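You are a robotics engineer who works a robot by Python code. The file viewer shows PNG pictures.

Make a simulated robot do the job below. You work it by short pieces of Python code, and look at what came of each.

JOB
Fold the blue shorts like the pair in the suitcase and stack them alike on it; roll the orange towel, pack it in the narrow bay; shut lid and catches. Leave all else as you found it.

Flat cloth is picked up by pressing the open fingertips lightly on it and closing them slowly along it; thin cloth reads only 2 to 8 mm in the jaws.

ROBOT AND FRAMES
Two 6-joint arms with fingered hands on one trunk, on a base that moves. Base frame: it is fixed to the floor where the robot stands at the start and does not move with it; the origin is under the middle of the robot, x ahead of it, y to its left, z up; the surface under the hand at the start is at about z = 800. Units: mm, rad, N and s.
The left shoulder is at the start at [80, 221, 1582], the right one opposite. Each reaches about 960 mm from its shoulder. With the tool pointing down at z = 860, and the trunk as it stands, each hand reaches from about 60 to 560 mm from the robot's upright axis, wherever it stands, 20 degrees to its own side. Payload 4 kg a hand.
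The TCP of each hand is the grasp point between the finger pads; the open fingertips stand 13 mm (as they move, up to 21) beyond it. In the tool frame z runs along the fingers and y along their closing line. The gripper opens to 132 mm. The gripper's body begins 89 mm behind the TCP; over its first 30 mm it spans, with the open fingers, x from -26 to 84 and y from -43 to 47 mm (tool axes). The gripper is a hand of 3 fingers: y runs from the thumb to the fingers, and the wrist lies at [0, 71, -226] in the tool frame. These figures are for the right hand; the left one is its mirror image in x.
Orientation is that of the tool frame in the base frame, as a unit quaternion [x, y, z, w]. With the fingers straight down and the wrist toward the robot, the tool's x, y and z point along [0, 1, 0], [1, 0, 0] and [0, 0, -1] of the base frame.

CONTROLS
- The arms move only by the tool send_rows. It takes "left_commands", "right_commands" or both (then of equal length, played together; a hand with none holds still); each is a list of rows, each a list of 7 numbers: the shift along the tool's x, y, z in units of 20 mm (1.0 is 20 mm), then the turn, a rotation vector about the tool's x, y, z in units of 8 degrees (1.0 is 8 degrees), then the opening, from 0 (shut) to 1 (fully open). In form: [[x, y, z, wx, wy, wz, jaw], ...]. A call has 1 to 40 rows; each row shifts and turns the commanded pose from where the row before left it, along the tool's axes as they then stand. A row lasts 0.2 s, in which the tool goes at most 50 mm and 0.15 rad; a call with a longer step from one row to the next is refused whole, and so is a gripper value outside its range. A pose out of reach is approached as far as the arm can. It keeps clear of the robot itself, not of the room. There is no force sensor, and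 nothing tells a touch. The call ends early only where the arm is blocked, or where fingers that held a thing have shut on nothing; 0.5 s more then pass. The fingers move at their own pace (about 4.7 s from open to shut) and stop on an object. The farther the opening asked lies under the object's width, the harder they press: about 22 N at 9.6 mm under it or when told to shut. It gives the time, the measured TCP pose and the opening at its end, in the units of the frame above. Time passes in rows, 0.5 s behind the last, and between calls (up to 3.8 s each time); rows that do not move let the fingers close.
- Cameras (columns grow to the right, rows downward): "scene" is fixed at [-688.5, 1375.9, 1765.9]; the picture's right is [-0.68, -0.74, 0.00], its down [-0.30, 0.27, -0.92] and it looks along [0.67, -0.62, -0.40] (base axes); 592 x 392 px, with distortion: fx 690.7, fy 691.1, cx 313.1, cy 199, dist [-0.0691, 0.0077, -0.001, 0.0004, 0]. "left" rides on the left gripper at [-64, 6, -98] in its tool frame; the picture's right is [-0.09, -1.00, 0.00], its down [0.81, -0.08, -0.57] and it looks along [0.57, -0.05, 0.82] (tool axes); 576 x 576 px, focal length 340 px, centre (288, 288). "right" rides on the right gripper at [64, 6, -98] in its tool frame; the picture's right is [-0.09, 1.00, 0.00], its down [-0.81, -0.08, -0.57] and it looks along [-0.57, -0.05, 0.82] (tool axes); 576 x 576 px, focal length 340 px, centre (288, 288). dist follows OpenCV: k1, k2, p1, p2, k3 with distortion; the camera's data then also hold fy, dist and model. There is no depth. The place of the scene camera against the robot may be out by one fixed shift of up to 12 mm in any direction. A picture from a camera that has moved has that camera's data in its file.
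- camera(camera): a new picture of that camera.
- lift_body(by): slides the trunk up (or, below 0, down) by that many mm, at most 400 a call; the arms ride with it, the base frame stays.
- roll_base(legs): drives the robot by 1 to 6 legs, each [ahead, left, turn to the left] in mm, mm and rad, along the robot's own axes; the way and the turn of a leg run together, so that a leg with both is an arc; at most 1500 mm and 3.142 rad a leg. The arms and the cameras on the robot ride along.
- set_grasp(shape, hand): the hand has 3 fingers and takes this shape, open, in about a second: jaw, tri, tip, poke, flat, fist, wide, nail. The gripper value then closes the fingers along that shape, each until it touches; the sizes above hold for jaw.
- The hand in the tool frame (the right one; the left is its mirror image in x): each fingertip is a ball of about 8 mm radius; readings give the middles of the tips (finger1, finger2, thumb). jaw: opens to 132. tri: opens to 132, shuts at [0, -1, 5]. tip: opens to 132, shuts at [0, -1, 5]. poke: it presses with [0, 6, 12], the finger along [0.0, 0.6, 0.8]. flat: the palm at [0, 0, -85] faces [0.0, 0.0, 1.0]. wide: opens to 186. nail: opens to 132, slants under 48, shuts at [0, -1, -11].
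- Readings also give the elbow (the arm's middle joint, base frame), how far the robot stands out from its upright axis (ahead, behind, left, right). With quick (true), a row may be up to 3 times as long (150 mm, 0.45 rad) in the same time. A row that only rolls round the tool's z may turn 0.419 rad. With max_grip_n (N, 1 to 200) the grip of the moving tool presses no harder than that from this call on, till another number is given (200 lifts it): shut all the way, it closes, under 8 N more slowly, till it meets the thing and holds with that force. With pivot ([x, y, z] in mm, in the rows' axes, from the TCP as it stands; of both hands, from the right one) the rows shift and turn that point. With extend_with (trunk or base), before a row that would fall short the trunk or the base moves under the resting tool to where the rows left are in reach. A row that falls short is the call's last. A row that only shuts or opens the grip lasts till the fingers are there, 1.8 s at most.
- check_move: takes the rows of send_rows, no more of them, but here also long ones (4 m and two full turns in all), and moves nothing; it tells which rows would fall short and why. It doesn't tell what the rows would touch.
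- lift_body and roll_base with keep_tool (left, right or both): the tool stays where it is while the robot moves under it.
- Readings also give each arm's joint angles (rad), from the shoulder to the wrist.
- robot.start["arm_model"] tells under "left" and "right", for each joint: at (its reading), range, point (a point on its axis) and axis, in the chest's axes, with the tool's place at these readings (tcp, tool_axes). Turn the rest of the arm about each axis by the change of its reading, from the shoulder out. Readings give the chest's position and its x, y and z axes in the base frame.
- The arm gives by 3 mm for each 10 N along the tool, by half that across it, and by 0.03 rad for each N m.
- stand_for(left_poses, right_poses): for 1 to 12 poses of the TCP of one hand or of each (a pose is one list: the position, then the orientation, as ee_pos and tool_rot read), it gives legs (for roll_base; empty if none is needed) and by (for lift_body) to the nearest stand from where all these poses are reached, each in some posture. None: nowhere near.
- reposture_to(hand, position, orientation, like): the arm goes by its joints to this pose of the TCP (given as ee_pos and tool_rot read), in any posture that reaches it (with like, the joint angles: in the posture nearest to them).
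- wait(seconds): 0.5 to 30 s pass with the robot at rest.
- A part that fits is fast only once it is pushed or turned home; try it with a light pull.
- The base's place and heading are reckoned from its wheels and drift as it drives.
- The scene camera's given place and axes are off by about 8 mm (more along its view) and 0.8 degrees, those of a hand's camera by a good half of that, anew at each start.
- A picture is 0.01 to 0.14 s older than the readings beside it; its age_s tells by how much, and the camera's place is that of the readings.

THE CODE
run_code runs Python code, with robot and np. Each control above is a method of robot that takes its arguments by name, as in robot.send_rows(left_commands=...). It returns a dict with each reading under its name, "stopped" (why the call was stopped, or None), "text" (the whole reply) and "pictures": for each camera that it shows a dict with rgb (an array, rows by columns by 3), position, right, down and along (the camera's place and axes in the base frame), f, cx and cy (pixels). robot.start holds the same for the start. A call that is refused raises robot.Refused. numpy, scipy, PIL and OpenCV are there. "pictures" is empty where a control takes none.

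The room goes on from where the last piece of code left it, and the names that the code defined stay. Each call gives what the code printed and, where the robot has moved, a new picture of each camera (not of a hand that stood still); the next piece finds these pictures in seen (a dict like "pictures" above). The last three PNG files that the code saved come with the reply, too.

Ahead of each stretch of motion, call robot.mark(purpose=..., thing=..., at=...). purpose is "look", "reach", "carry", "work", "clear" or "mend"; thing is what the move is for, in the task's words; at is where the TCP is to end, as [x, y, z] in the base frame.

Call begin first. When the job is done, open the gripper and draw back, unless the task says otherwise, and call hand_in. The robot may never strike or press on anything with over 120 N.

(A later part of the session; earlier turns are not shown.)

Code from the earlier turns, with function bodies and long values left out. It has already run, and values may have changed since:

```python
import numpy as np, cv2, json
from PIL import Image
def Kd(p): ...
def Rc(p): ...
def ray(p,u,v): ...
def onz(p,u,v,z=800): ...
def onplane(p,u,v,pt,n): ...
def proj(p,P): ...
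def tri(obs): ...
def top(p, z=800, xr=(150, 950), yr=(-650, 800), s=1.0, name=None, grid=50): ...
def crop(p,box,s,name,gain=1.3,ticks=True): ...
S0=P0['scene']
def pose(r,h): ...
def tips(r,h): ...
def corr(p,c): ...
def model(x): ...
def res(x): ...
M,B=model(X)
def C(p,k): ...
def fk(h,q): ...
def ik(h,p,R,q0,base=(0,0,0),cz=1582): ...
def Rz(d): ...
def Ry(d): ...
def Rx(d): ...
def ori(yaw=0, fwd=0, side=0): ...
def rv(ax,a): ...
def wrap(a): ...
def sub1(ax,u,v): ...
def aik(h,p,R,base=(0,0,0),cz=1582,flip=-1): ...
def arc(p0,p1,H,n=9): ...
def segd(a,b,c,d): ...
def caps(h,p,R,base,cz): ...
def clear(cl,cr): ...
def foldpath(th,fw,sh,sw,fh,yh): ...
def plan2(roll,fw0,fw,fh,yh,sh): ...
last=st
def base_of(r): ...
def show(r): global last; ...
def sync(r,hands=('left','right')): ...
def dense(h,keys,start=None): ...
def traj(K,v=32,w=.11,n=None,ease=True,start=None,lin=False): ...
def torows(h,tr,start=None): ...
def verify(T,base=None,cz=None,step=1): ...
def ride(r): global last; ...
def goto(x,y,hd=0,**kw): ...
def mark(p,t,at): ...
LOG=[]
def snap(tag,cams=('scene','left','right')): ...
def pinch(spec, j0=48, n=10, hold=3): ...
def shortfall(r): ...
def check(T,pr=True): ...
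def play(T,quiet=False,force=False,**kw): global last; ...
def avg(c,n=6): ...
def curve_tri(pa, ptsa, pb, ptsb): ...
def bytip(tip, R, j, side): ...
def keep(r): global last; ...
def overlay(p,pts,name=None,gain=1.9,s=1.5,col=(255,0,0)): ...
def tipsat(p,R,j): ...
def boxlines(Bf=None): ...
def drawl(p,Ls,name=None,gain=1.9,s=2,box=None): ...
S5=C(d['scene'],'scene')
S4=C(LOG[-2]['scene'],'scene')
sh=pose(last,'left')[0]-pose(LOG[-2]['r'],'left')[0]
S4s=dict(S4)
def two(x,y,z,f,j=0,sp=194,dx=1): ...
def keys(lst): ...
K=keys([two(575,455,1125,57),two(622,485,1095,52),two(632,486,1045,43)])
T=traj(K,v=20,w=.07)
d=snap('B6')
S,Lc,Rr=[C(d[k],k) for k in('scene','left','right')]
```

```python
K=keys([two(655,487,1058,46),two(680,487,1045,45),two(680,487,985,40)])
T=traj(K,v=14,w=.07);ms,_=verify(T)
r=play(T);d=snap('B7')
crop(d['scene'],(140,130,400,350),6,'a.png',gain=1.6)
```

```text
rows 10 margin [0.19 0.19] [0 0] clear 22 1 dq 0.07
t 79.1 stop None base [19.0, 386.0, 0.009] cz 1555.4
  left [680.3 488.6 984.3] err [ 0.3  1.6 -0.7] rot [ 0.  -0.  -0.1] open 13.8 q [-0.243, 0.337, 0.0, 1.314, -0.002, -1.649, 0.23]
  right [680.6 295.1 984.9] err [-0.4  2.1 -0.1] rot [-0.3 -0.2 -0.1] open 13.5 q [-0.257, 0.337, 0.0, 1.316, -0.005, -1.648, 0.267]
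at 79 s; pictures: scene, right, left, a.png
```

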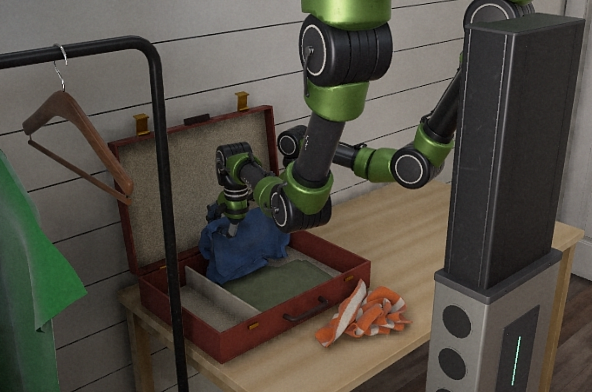

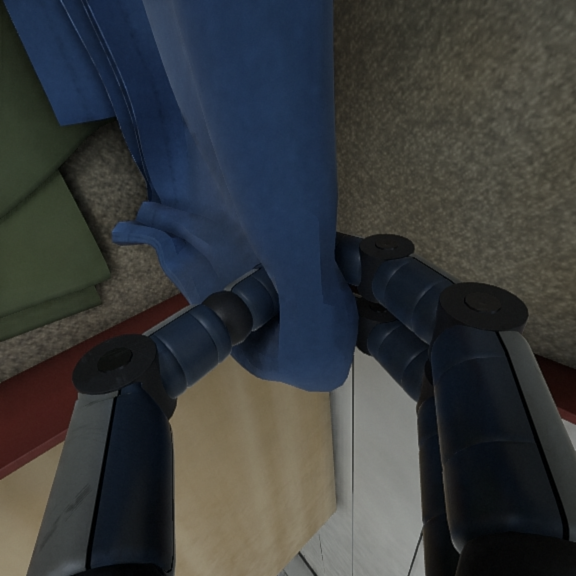

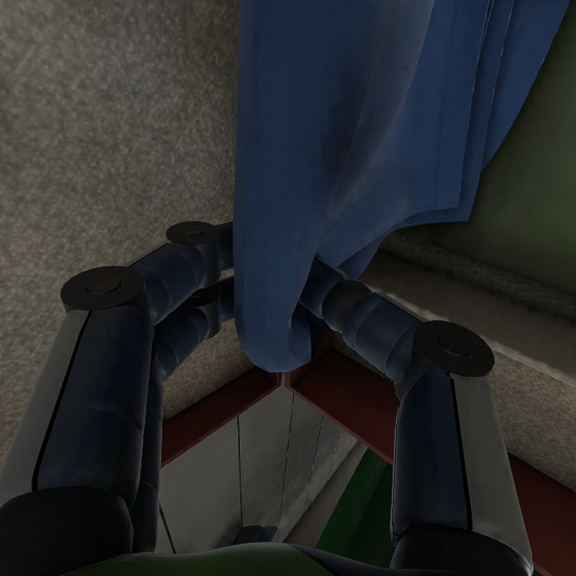

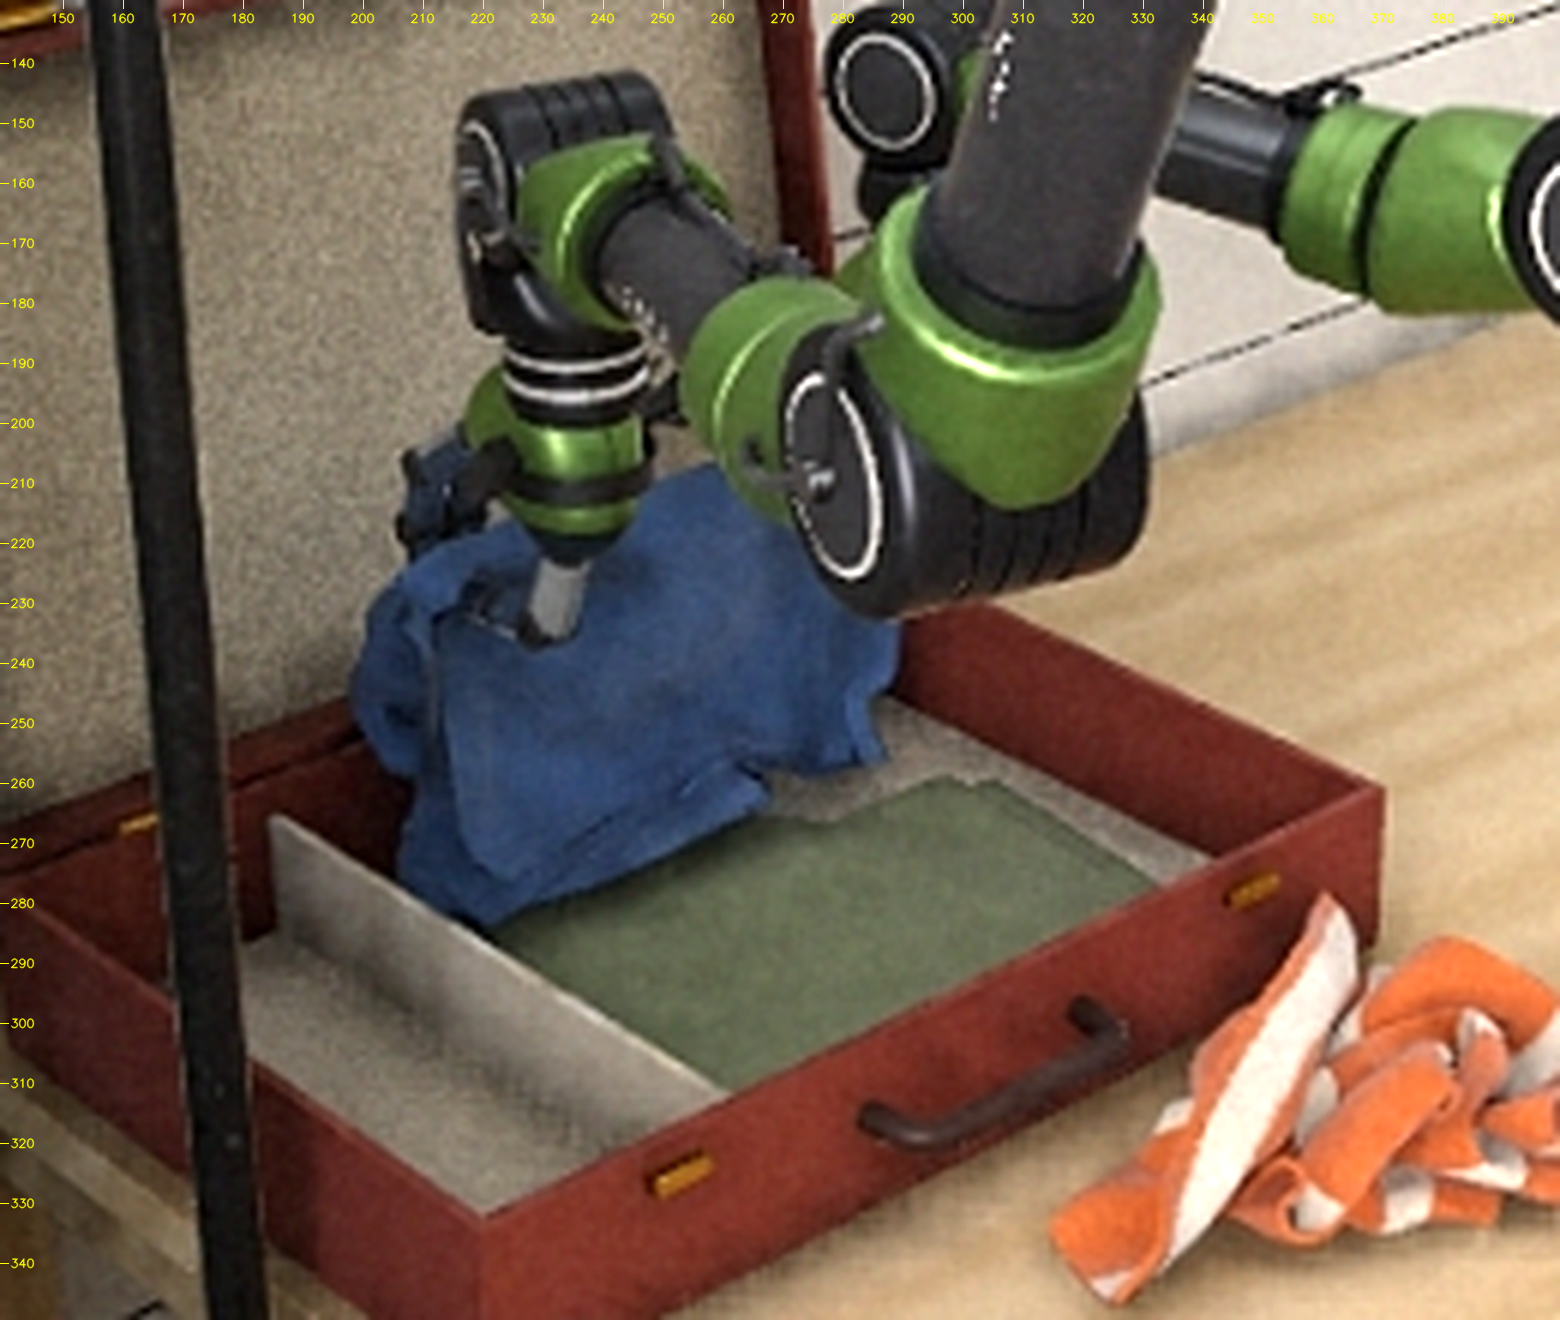

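```python
K=keys([two(690,488,1040,45),two(712,488,1072,49,dx=10)])
T=traj(K,v=16,w=.07);ms,_=verify(T)
mark('mend','blue shorts',(712,488,1072))
r=play(T);d=snap('B8')
crop(d['scene'],(140,130,400,350),6,'a.png',gain=1.6)
```

```text
rows 8 margin [0.3 0.3] [4 4] clear 22 2 dq 0.05
t 81.6 stop None base [19.0, 386.0, 0.009] cz 1555.4
  left [ 712.5  489.8 1071.3] err [ 0.5  1.8 -0.7] rot [-0.3  0.2  0.2] open 13.8 q [-0.239, 0.349, 0.0, 1.504, -0.031, -1.698, 0.227]
  right [ 722.3  296.5 1072.1] err [0.3 2.5 0.1] rot [ 0.   0.2 -0.1] open 13.8 q [-0.253, 0.379, 0.0, 1.464, -0.04, -1.689, 0.255]
at 82 s; pictures: scene, right, left, a.png
```

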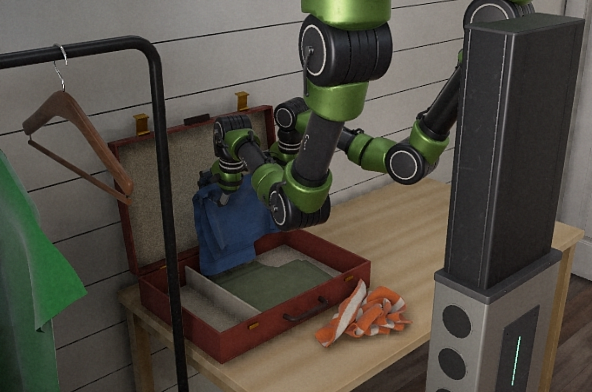

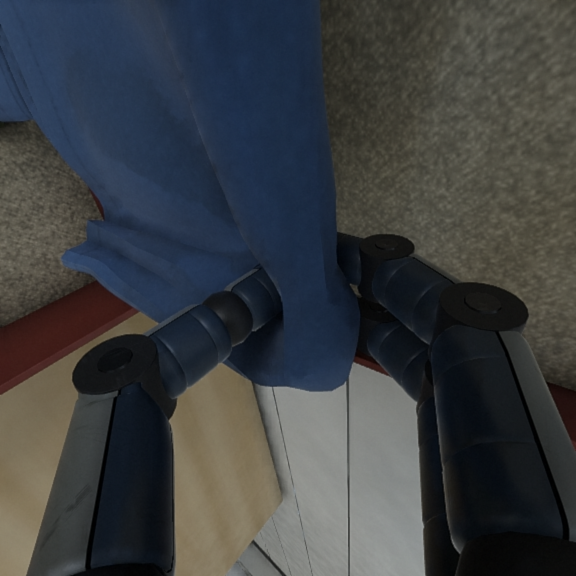

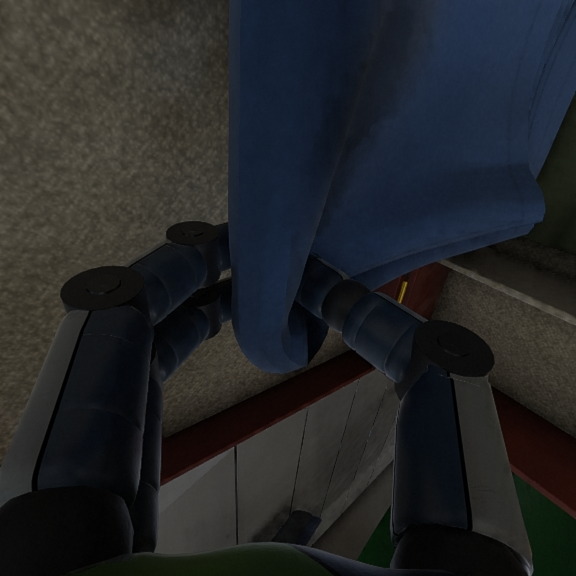

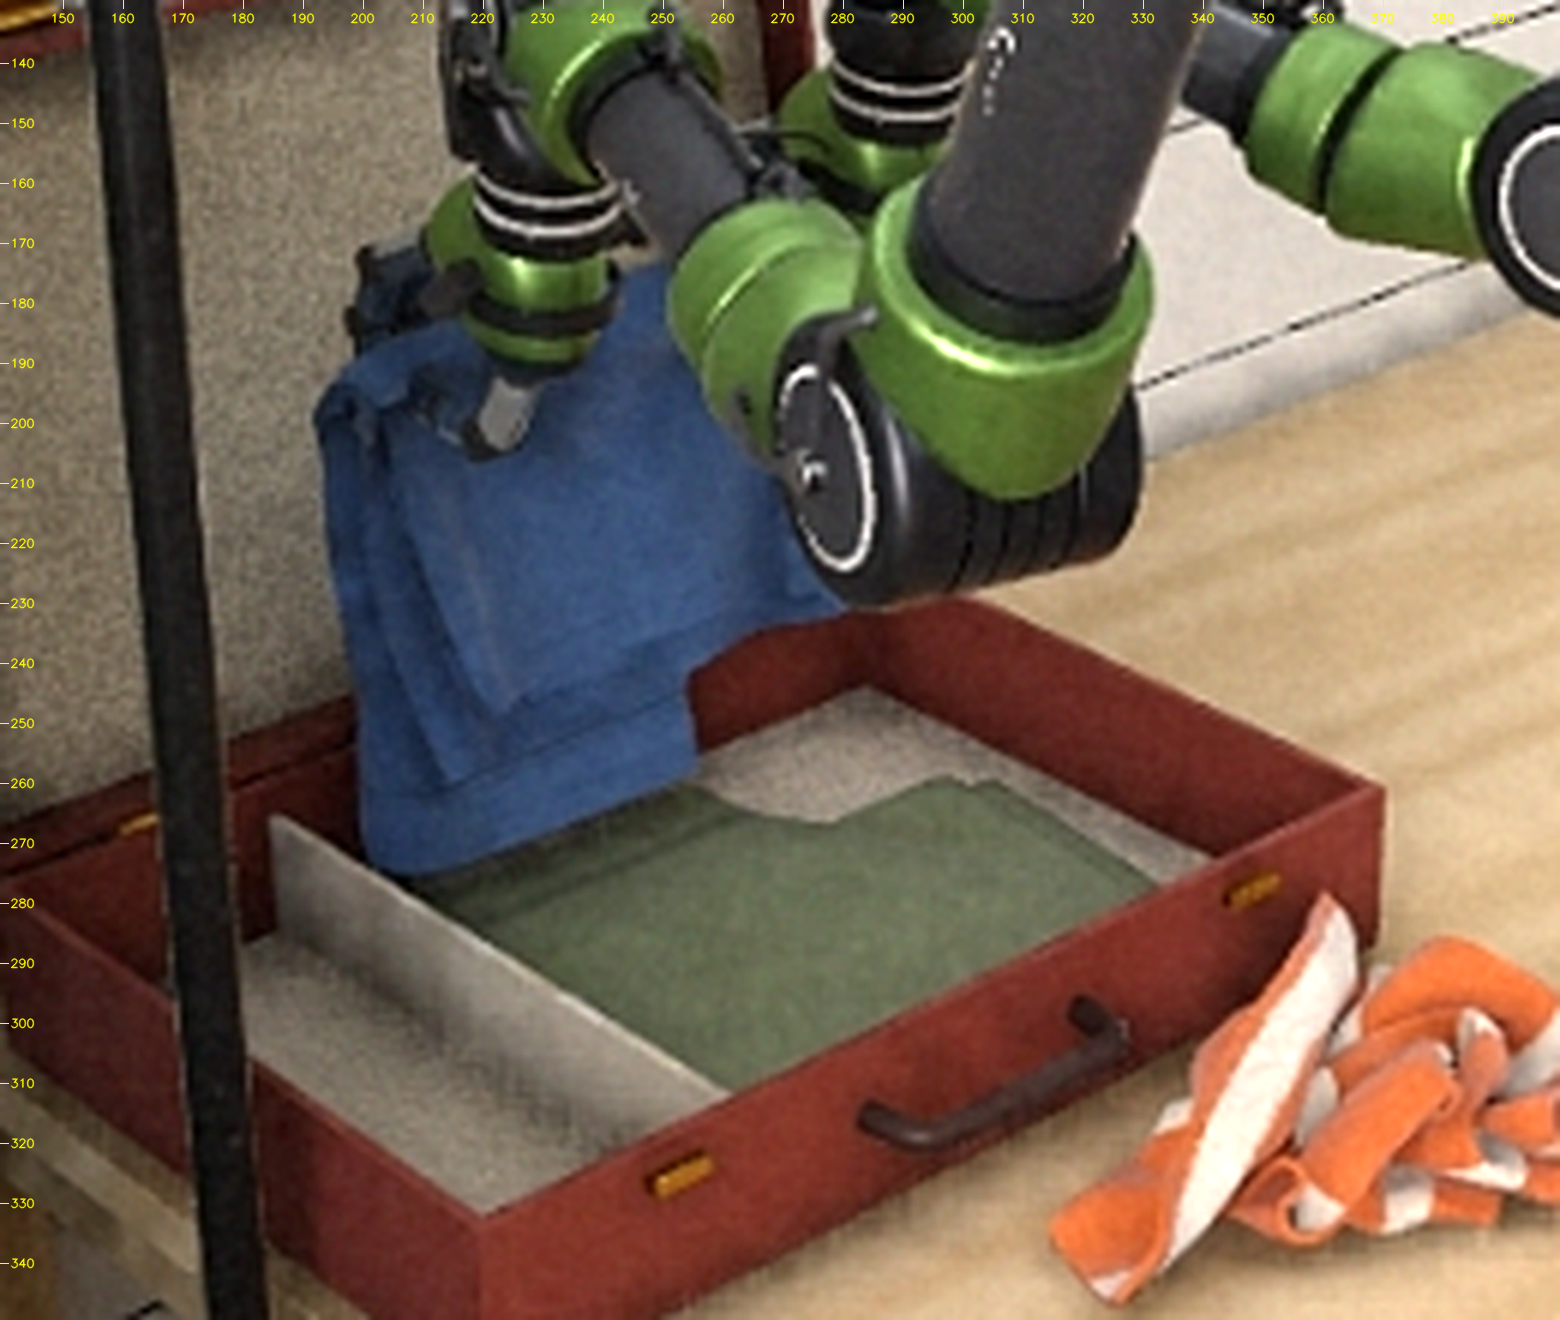

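```python
K=keys([two(706,489,1054,46,dx=9),two(668,489,1036,41,dx=6),two(608,489,1004,36,dx=4)])
T=traj(K,v=14,w=.07);ms,_=verify(T)
mark('carry','blue shorts',(487,489,850))
r=play(T);d=snap('B9')
crop(d['scene'],(140,130,400,350),6,'a.png',gain=1.6)
```

```text
rows 12 margin [0.16 0.16] [11 11] clear 22 11 dq 0.03
t 84.9 stop None base [19.0, 386.0, 0.009] cz 1555.4
  left [ 608.4  490.6 1003.5] err [ 0.4  1.6 -0.5] rot [-0.3 -0.2  0. ] open 13.8 q [-0.265, 0.185, 0.0, 1.597, 0.021, -1.845, 0.262]
  right [ 612.   297.2 1004.3] err [0.  2.2 0.3] rot [-0.3 -0.2  0.1] open 13.5 q [-0.291, 0.201, 0.0, 1.58, 0.016, -1.843, 0.304]
at 85 s; pictures: scene, right, left, a.png
```

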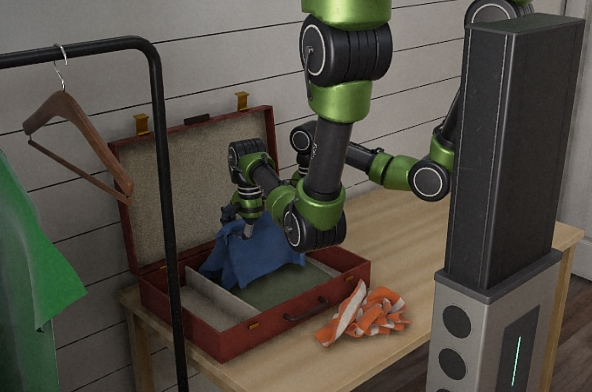

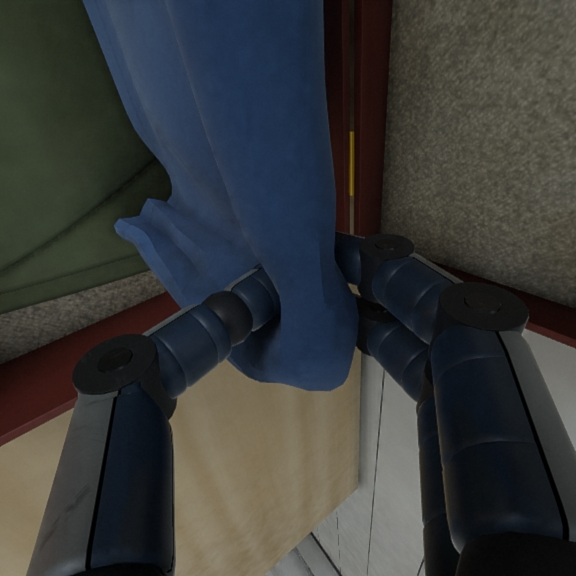

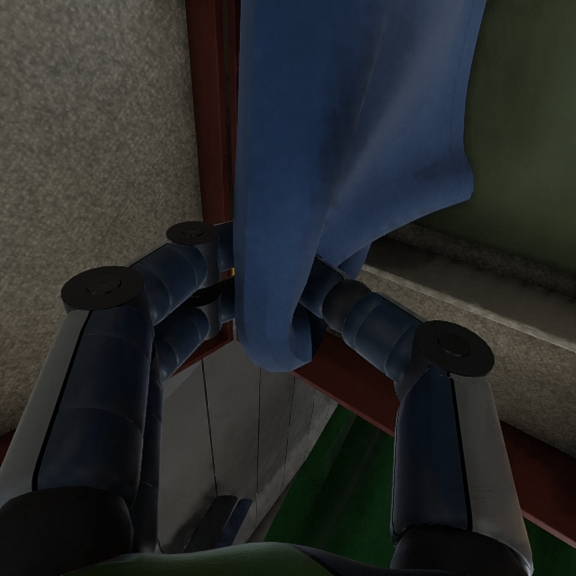

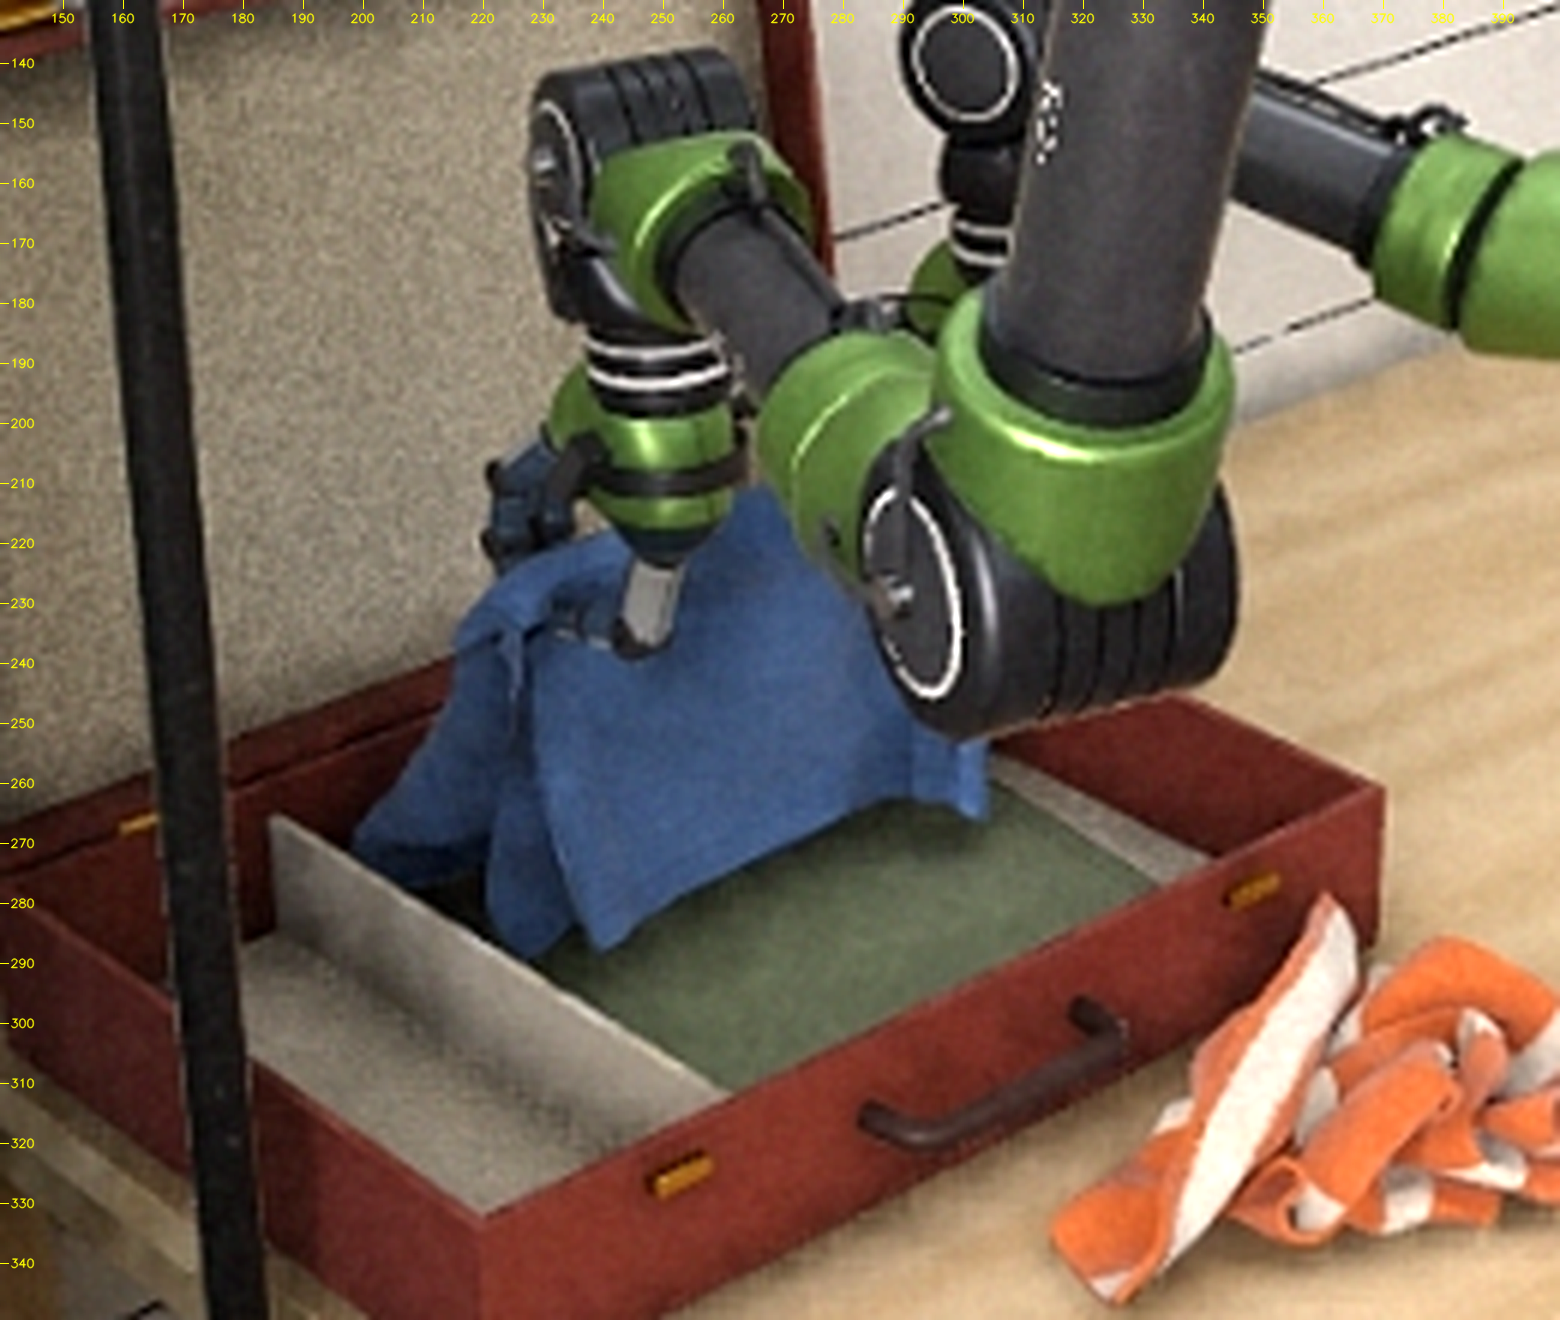

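```python
S,Lc,Rr=[C(d[k],k) for k in('scene','left','right')]
print('outer leg inner corner',tri([(Lc,473,197),(S,240,288)]),'outer corner',tri([(Rr,115,227),(S,303,266)]))
for z in(818,830,845): print(z,'inner leg',onz(S,228,289,z),'waist',onz(S,199,271,z),onz(S,208,277,z))
for z in(830,850): print(z,onz(Lc,486,3,z),onz(Lc,464,140,z),onz(Rr,86,3,z),onz(Rr,135,130,z),onz(Rr,172,190,z))
```

```text
outer leg inner corner (array([578.74, 489.87, 847.34]), [0.8, 0.8]) outer corner (array([583.19, 270.77, 830.57]), [1.0, 1.0])
818 inner leg [636.87 488.56 818.  ] waist [769.67 492.27 818.  ] [725.22 492.36 818.  ]
830 inner leg [620.11 500.02 830.  ] waist [751.23 503.68 830.  ] [707.34 503.77 830.  ]
845 inner leg [599.15 514.34 845.  ] waist [728.17 517.94 845.  ] [684.98 518.03 845.  ]
830 [612.99 391.95 830.  ] [598.54 460.88 830.  ] [613.5  393.21 830.  ] [617.72 328.93 830.  ] [630.14 285.4  830.  ]
850 [608.51 394.33 850.  ] [595.16 458.   850.  ] [609.25 390.9  850.  ] [613.14 331.64 850.  ] [624.59 291.51 850.  ]
at 85 s; pictures: none, as the robot has not moved
```

```python
K=keys([two(640,489,1006,36,dx=5),two(650,489,988,35,dx=5),two(632,489,974,33,dx=5),two(575,489,945,26,dx=4)])
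T=traj(K,v=13,w=.07);ms,_=verify(T)
r=play(T);d=snap('B10')
crop(d['scene'],(140,130,400,350),6,'a.png',gain=1.6)
```

```text
rows 13 margin [0.14 0.14] [12 12] clear 22 12 dq 0.06
t 89.1 stop None base [19.0, 386.0, 0.009] cz 1555.4
  left [575.3 490.5 944.9] err [ 0.3  1.5 -0.1] rot [-0.2  0.  -0. ] open 12.9 q [-0.262, 0.202, 0.0, 1.433, 0.065, -1.869, 0.264]
  right [578.5 297.1 945.3] err [-0.5  2.1  0.3] rot [-0.3  0.  -0.1] open 13.8 q [-0.288, 0.216, 0.0, 1.415, 0.068, -1.864, 0.311]
at 89 s; pictures: scene, right, left, a.png
```

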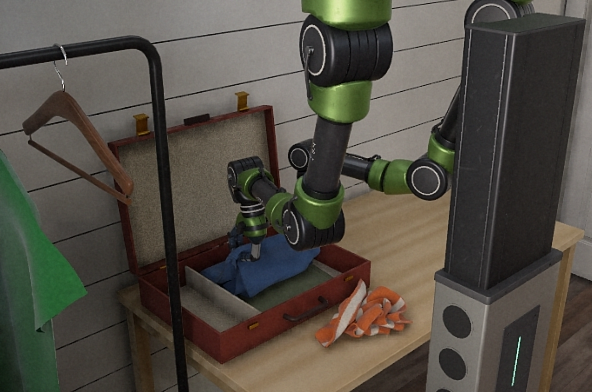

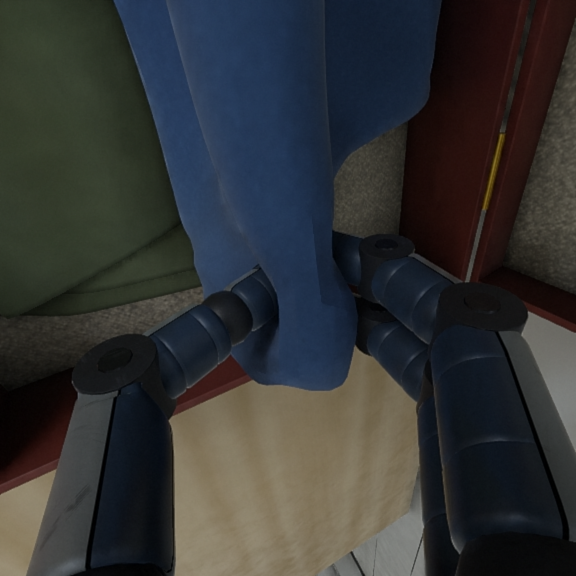

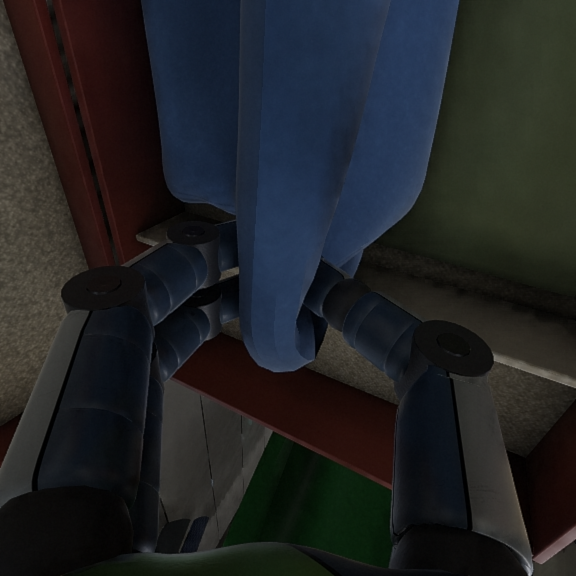

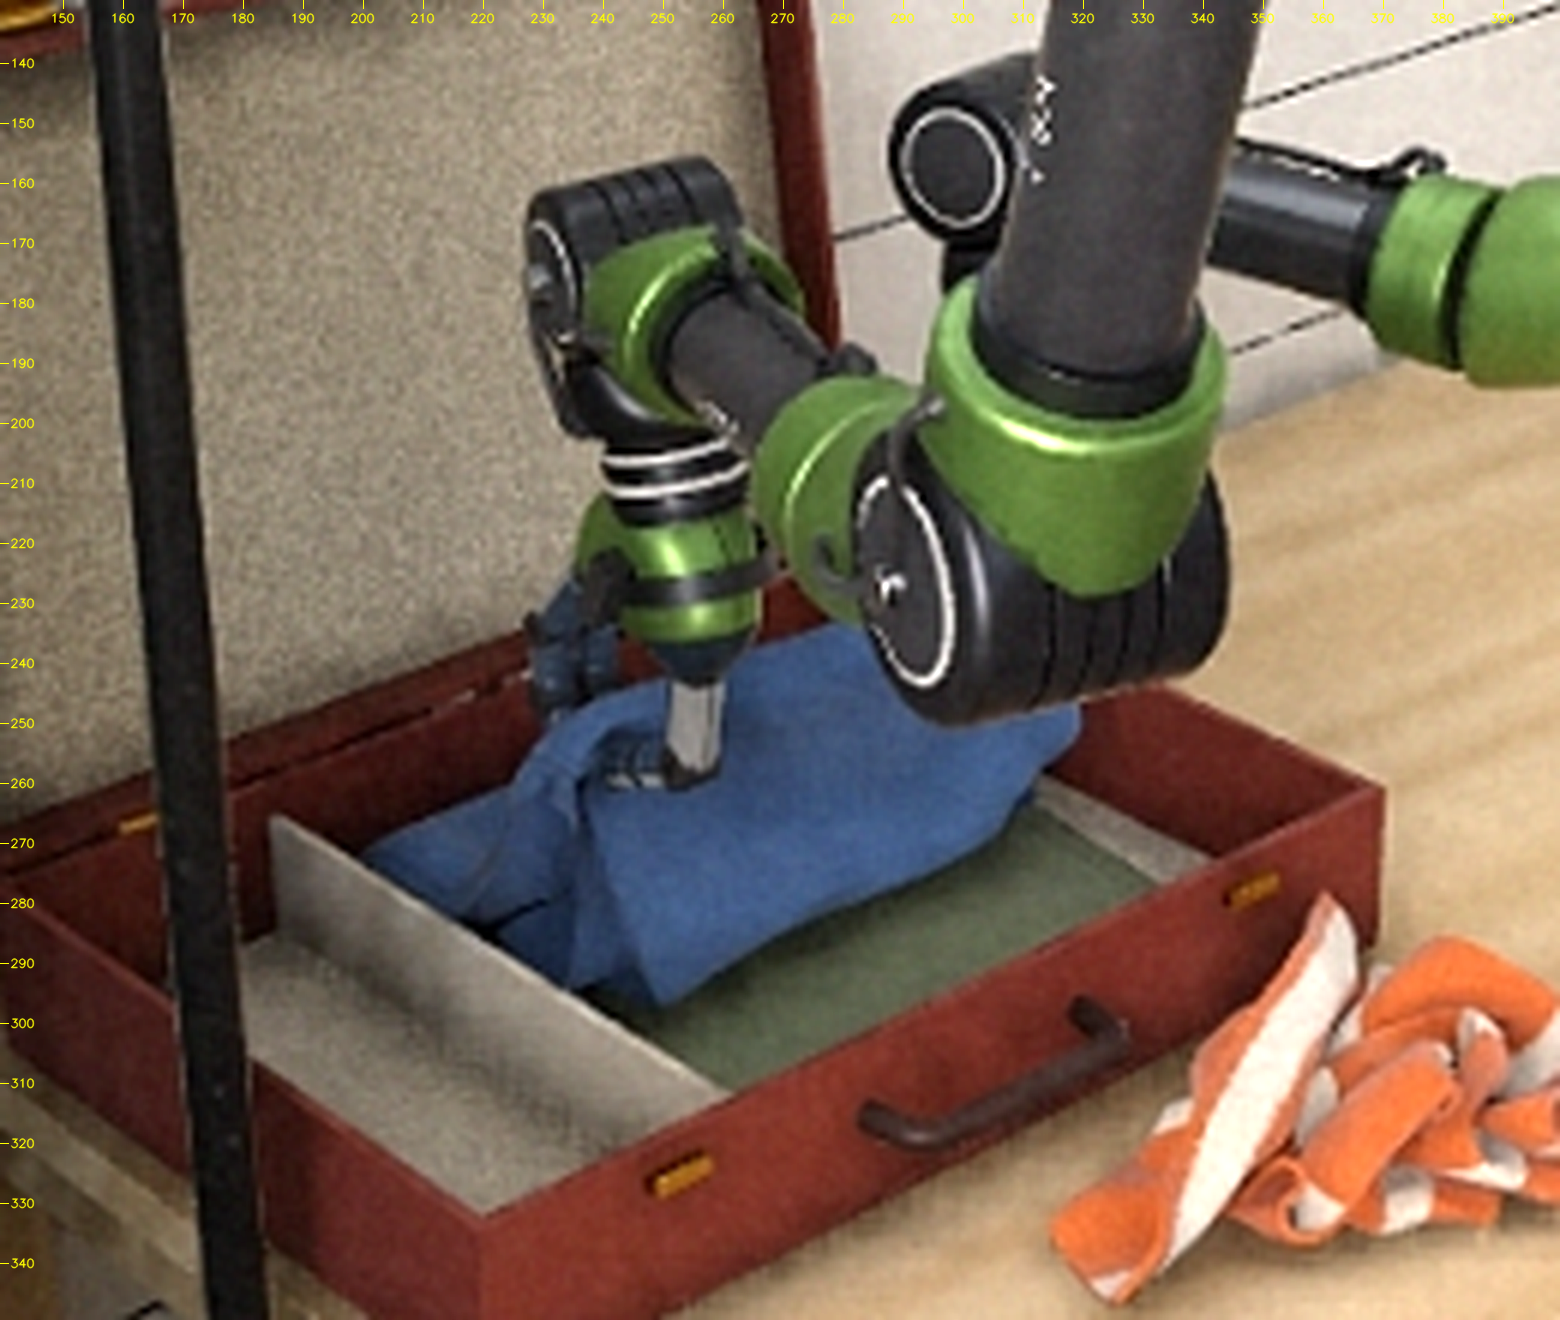

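```python
K=keys([two(530,490,912,19,dx=4),two(497,490,878,11,dx=4),two(481,490,850,4,dx=4)])
T=traj(K,v=13,w=.07);ms,_=verify(T)
r=play(T);d=snap('B11')
crop(d['scene'],(140,130,400,350),6,'a.png',gain=1.6)
```

```text
rows 12 margin [0.07 0.08] [9 9] clear 22 0 dq 0.07
t 91.9 stop None base [19.0, 386.0, 0.009] cz 1555.6
  left [482.6 491.4 852.8] err [1.6 1.4 2.8] rot [-0.2 -0.2  0.1] open 12.9 q [-0.26, 0.253, 0.0, 1.079, 0.161, -1.934, 0.262]
  right [484.4 298.1 851.2] err [-0.6  2.1  1.2] rot [-0.2 -0.4  0.1] open 14.1 q [-0.291, 0.265, 0.0, 1.054, 0.182, -1.915, 0.309]
at 92 s; pictures: scene, right, left, a.png
```

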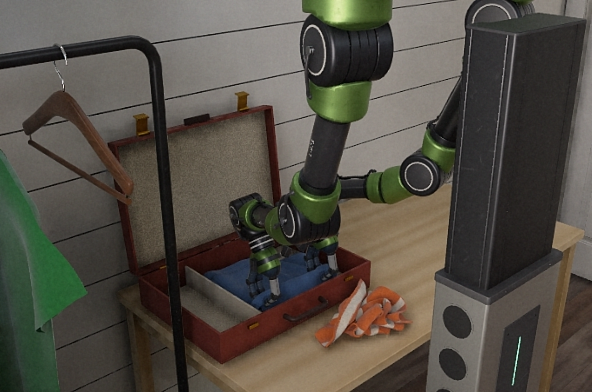

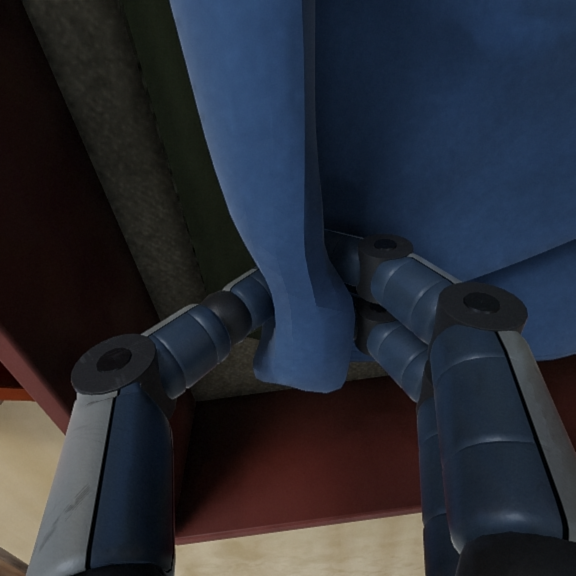

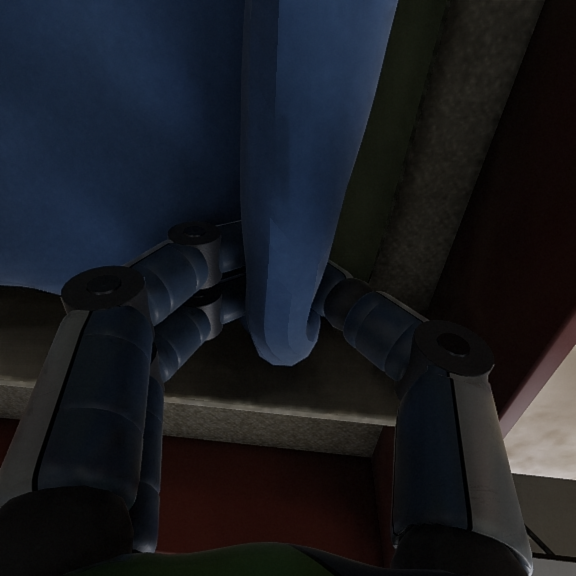

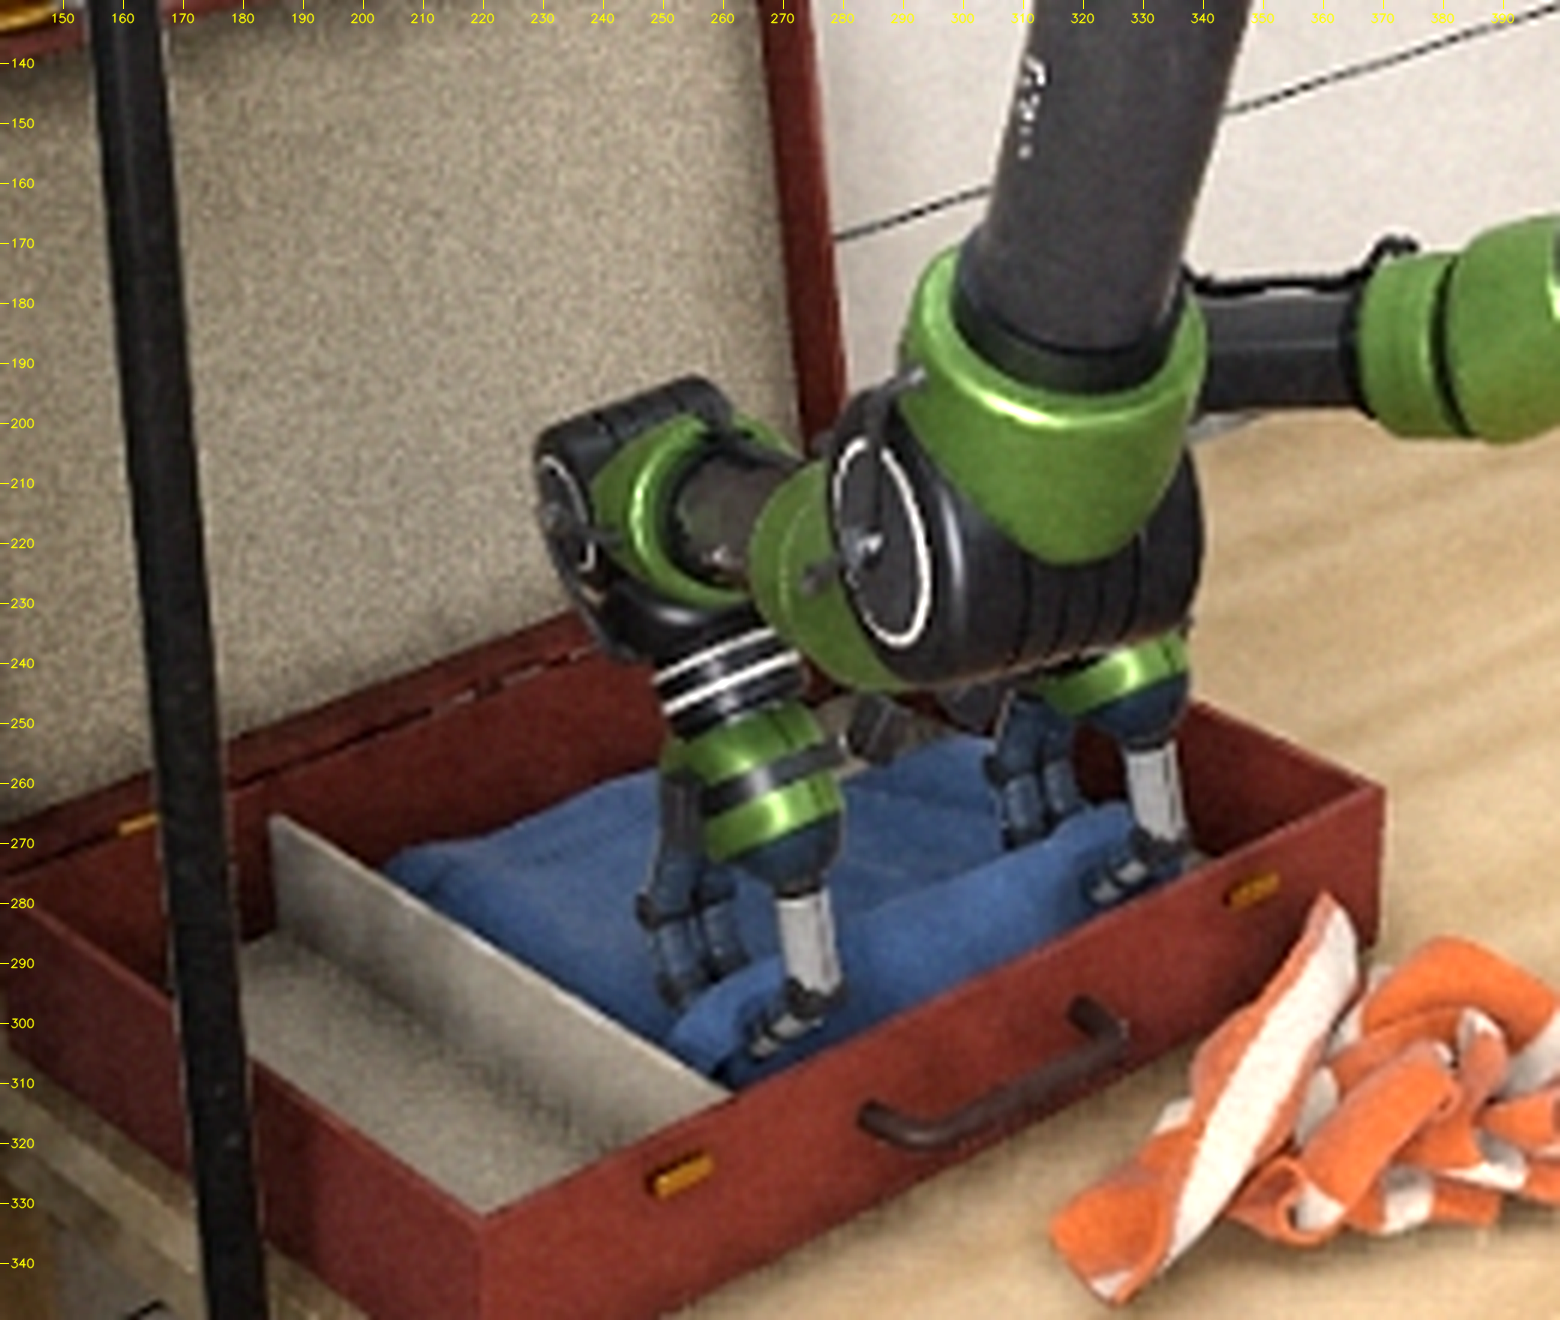

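```python
K=keys([two(483,490,858,6,j=20,dx=4),two(490,490,866,8,j=34,dx=4),two(493,490,878,11,j=50,dx=4),two(493,490,905,17,j=54,dx=4),two(490,490,945,27,j=54,dx=4)])
T=traj(K,v=6,w=.05,n=15);ms,_=verify(T);print([round(t[2]) for t in T['left']],[round(t[0][2]) for t in T['left']])
# slower at first so that the fingers keep pace
T={h:traj({h:K[h][:3]},n=9,ease=False)[h]+traj({h:K[h][3:]},n=6,start={h:K[h][2]})[h] for h in K}
mark('clear','blue shorts',(490,490,945))
r=play(T);d=snap('B12')
crop(d['scene'],(140,130,400,350),6,'a.png',gain=1.6)
```

```text
rows 15 margin [0.07 0.07] [6 7] clear 22 0 dq 0.06
[8, 22, 31, 40, 50, 51, 52, 53, 54, 54, 54, 54, 54, 54, 54] [853, 859, 864, 871, 878, 885, 892, 900, 907, 914, 921, 928, 936, 942, 945]
t 96.2 stop None base [19.0, 386.0, 0.009] cz 1555.4
  left [490.5 491.5 943.9] err [ 0.5  1.5 -1.1] rot [-0.1  0.1  0.1] open 53.4 q [-0.318, -0.028, 0.0, 1.703, 0.075, -1.892, 0.326]
  right [493.4 298.1 944.7] err [-0.6  2.1 -0.3] rot [-0.2 -0.1  0. ] open 53.4 q [-0.358, -0.012, 0.0, 1.689, 0.08, -1.887, 0.384]
at 96 s; pictures: scene, right, left, a.png
```

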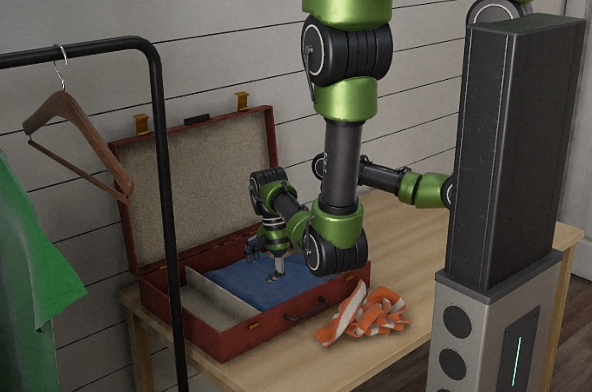

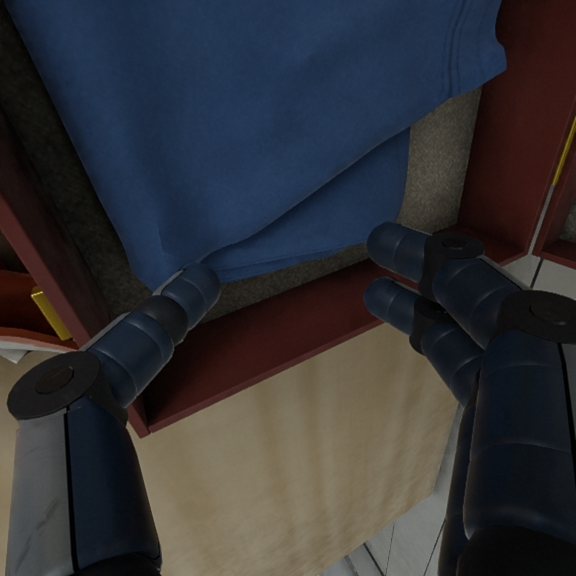

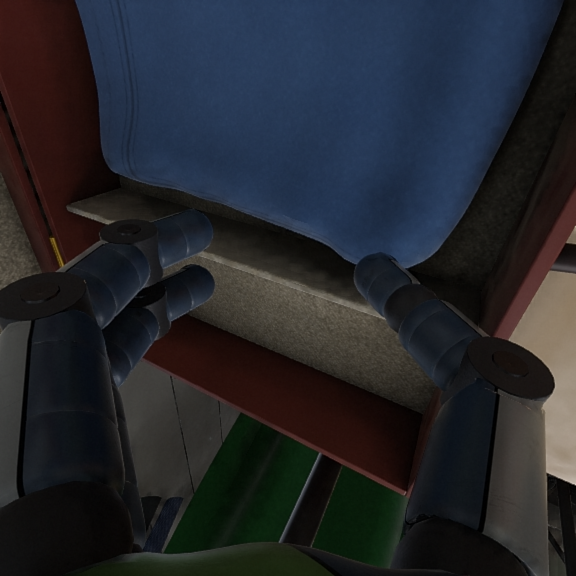

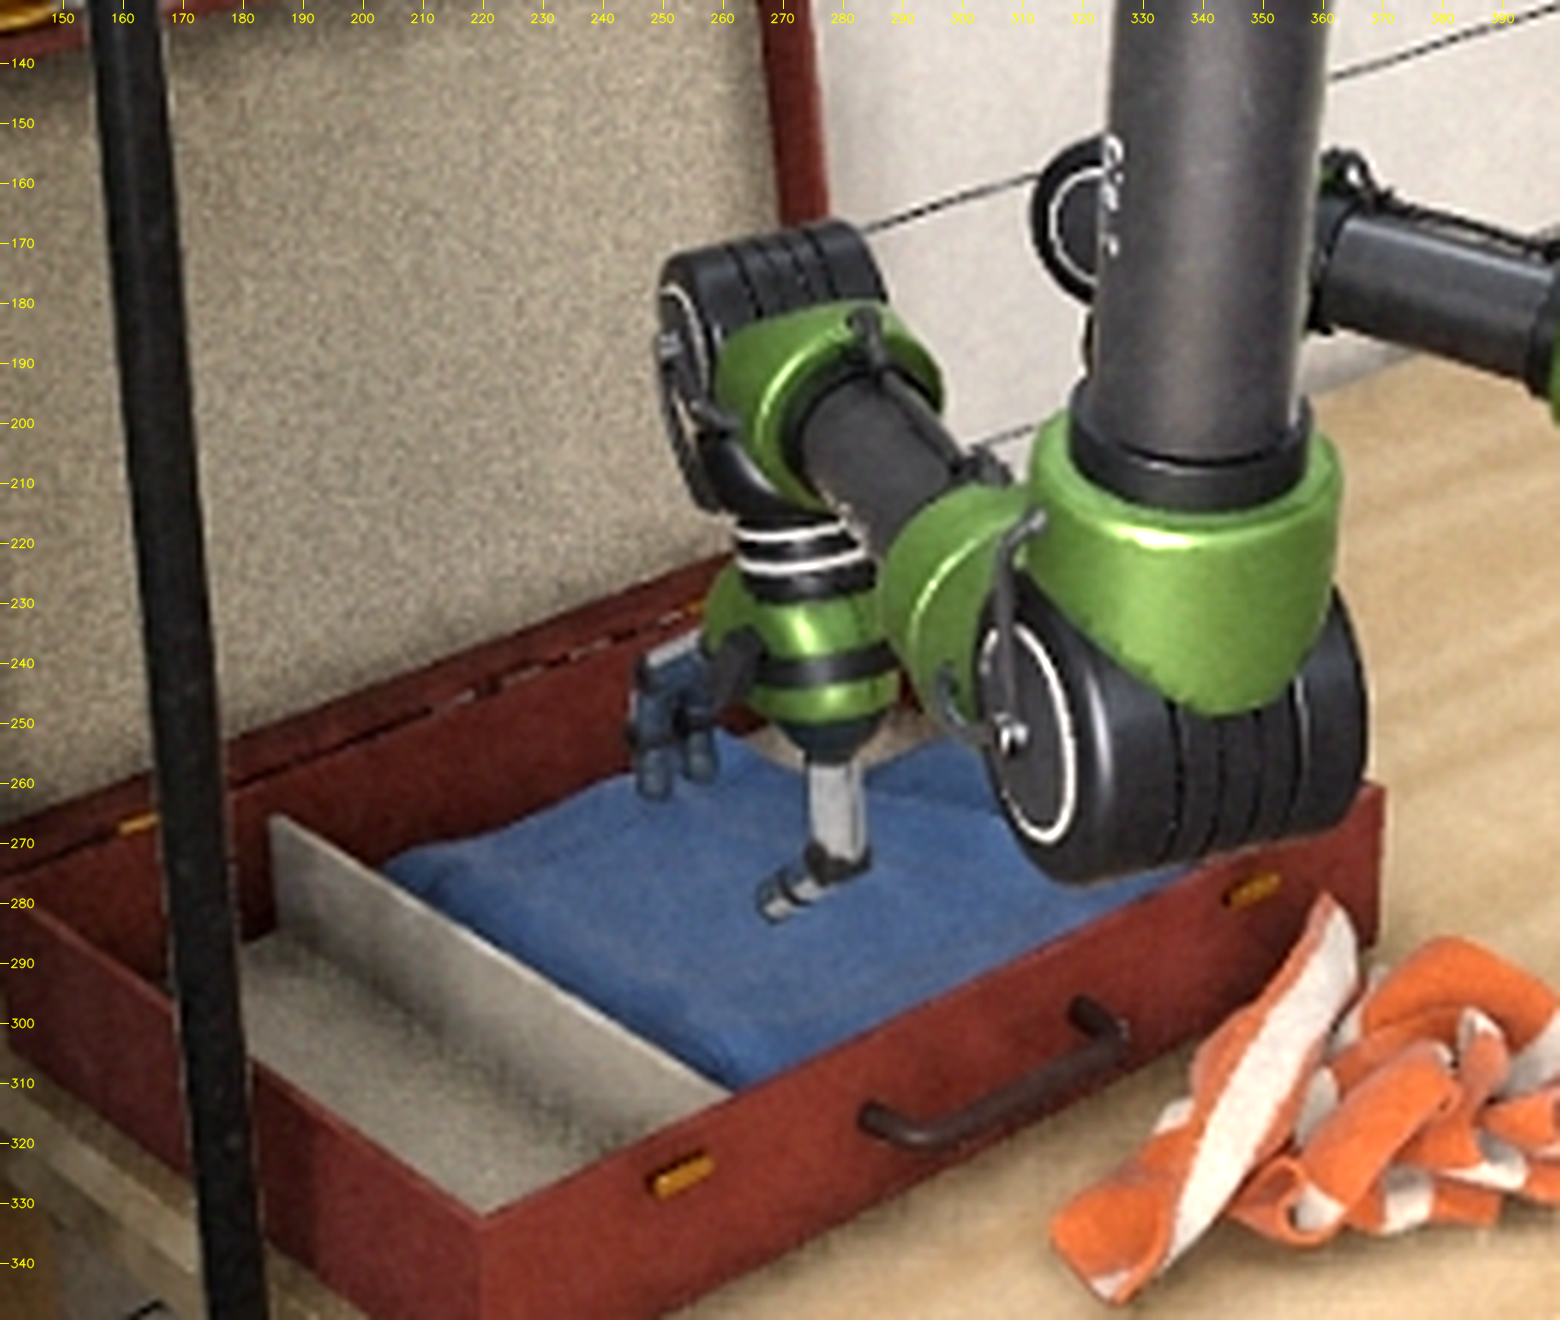

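```python
G=np.array([(717,334),(718,530),(447,531),(450,253),(500,228),(633,217),(652,231),(650,318),(680,333),(717,334)])
def withG(im,xr,yr,s):
    cv2.polylines(im,[np.c_[(yr[1]-G[:,1])*s,(xr[1]-G[:,0])*s].astype(np.int32)],False,(0,255,0),1);return im
xr,yr=(390,780),(170,570)
Image.fromarray(np.hstack([withG(np.clip(top(C(d[k],k),835,xr=xr,yr=yr,s=2)*1.5,0,255).astype(np.uint8),xr,yr,2) for k in('left','right')])).save('a.png')
crop(S0,(305,270,420,355),14,'b.png',gain=1.4)
crop(LOG[1]['right'],(0,30,130,290),5,'c.png',gain=1.8)
```

```text
at 96 s; pictures: a.png, b.png, c.png
```

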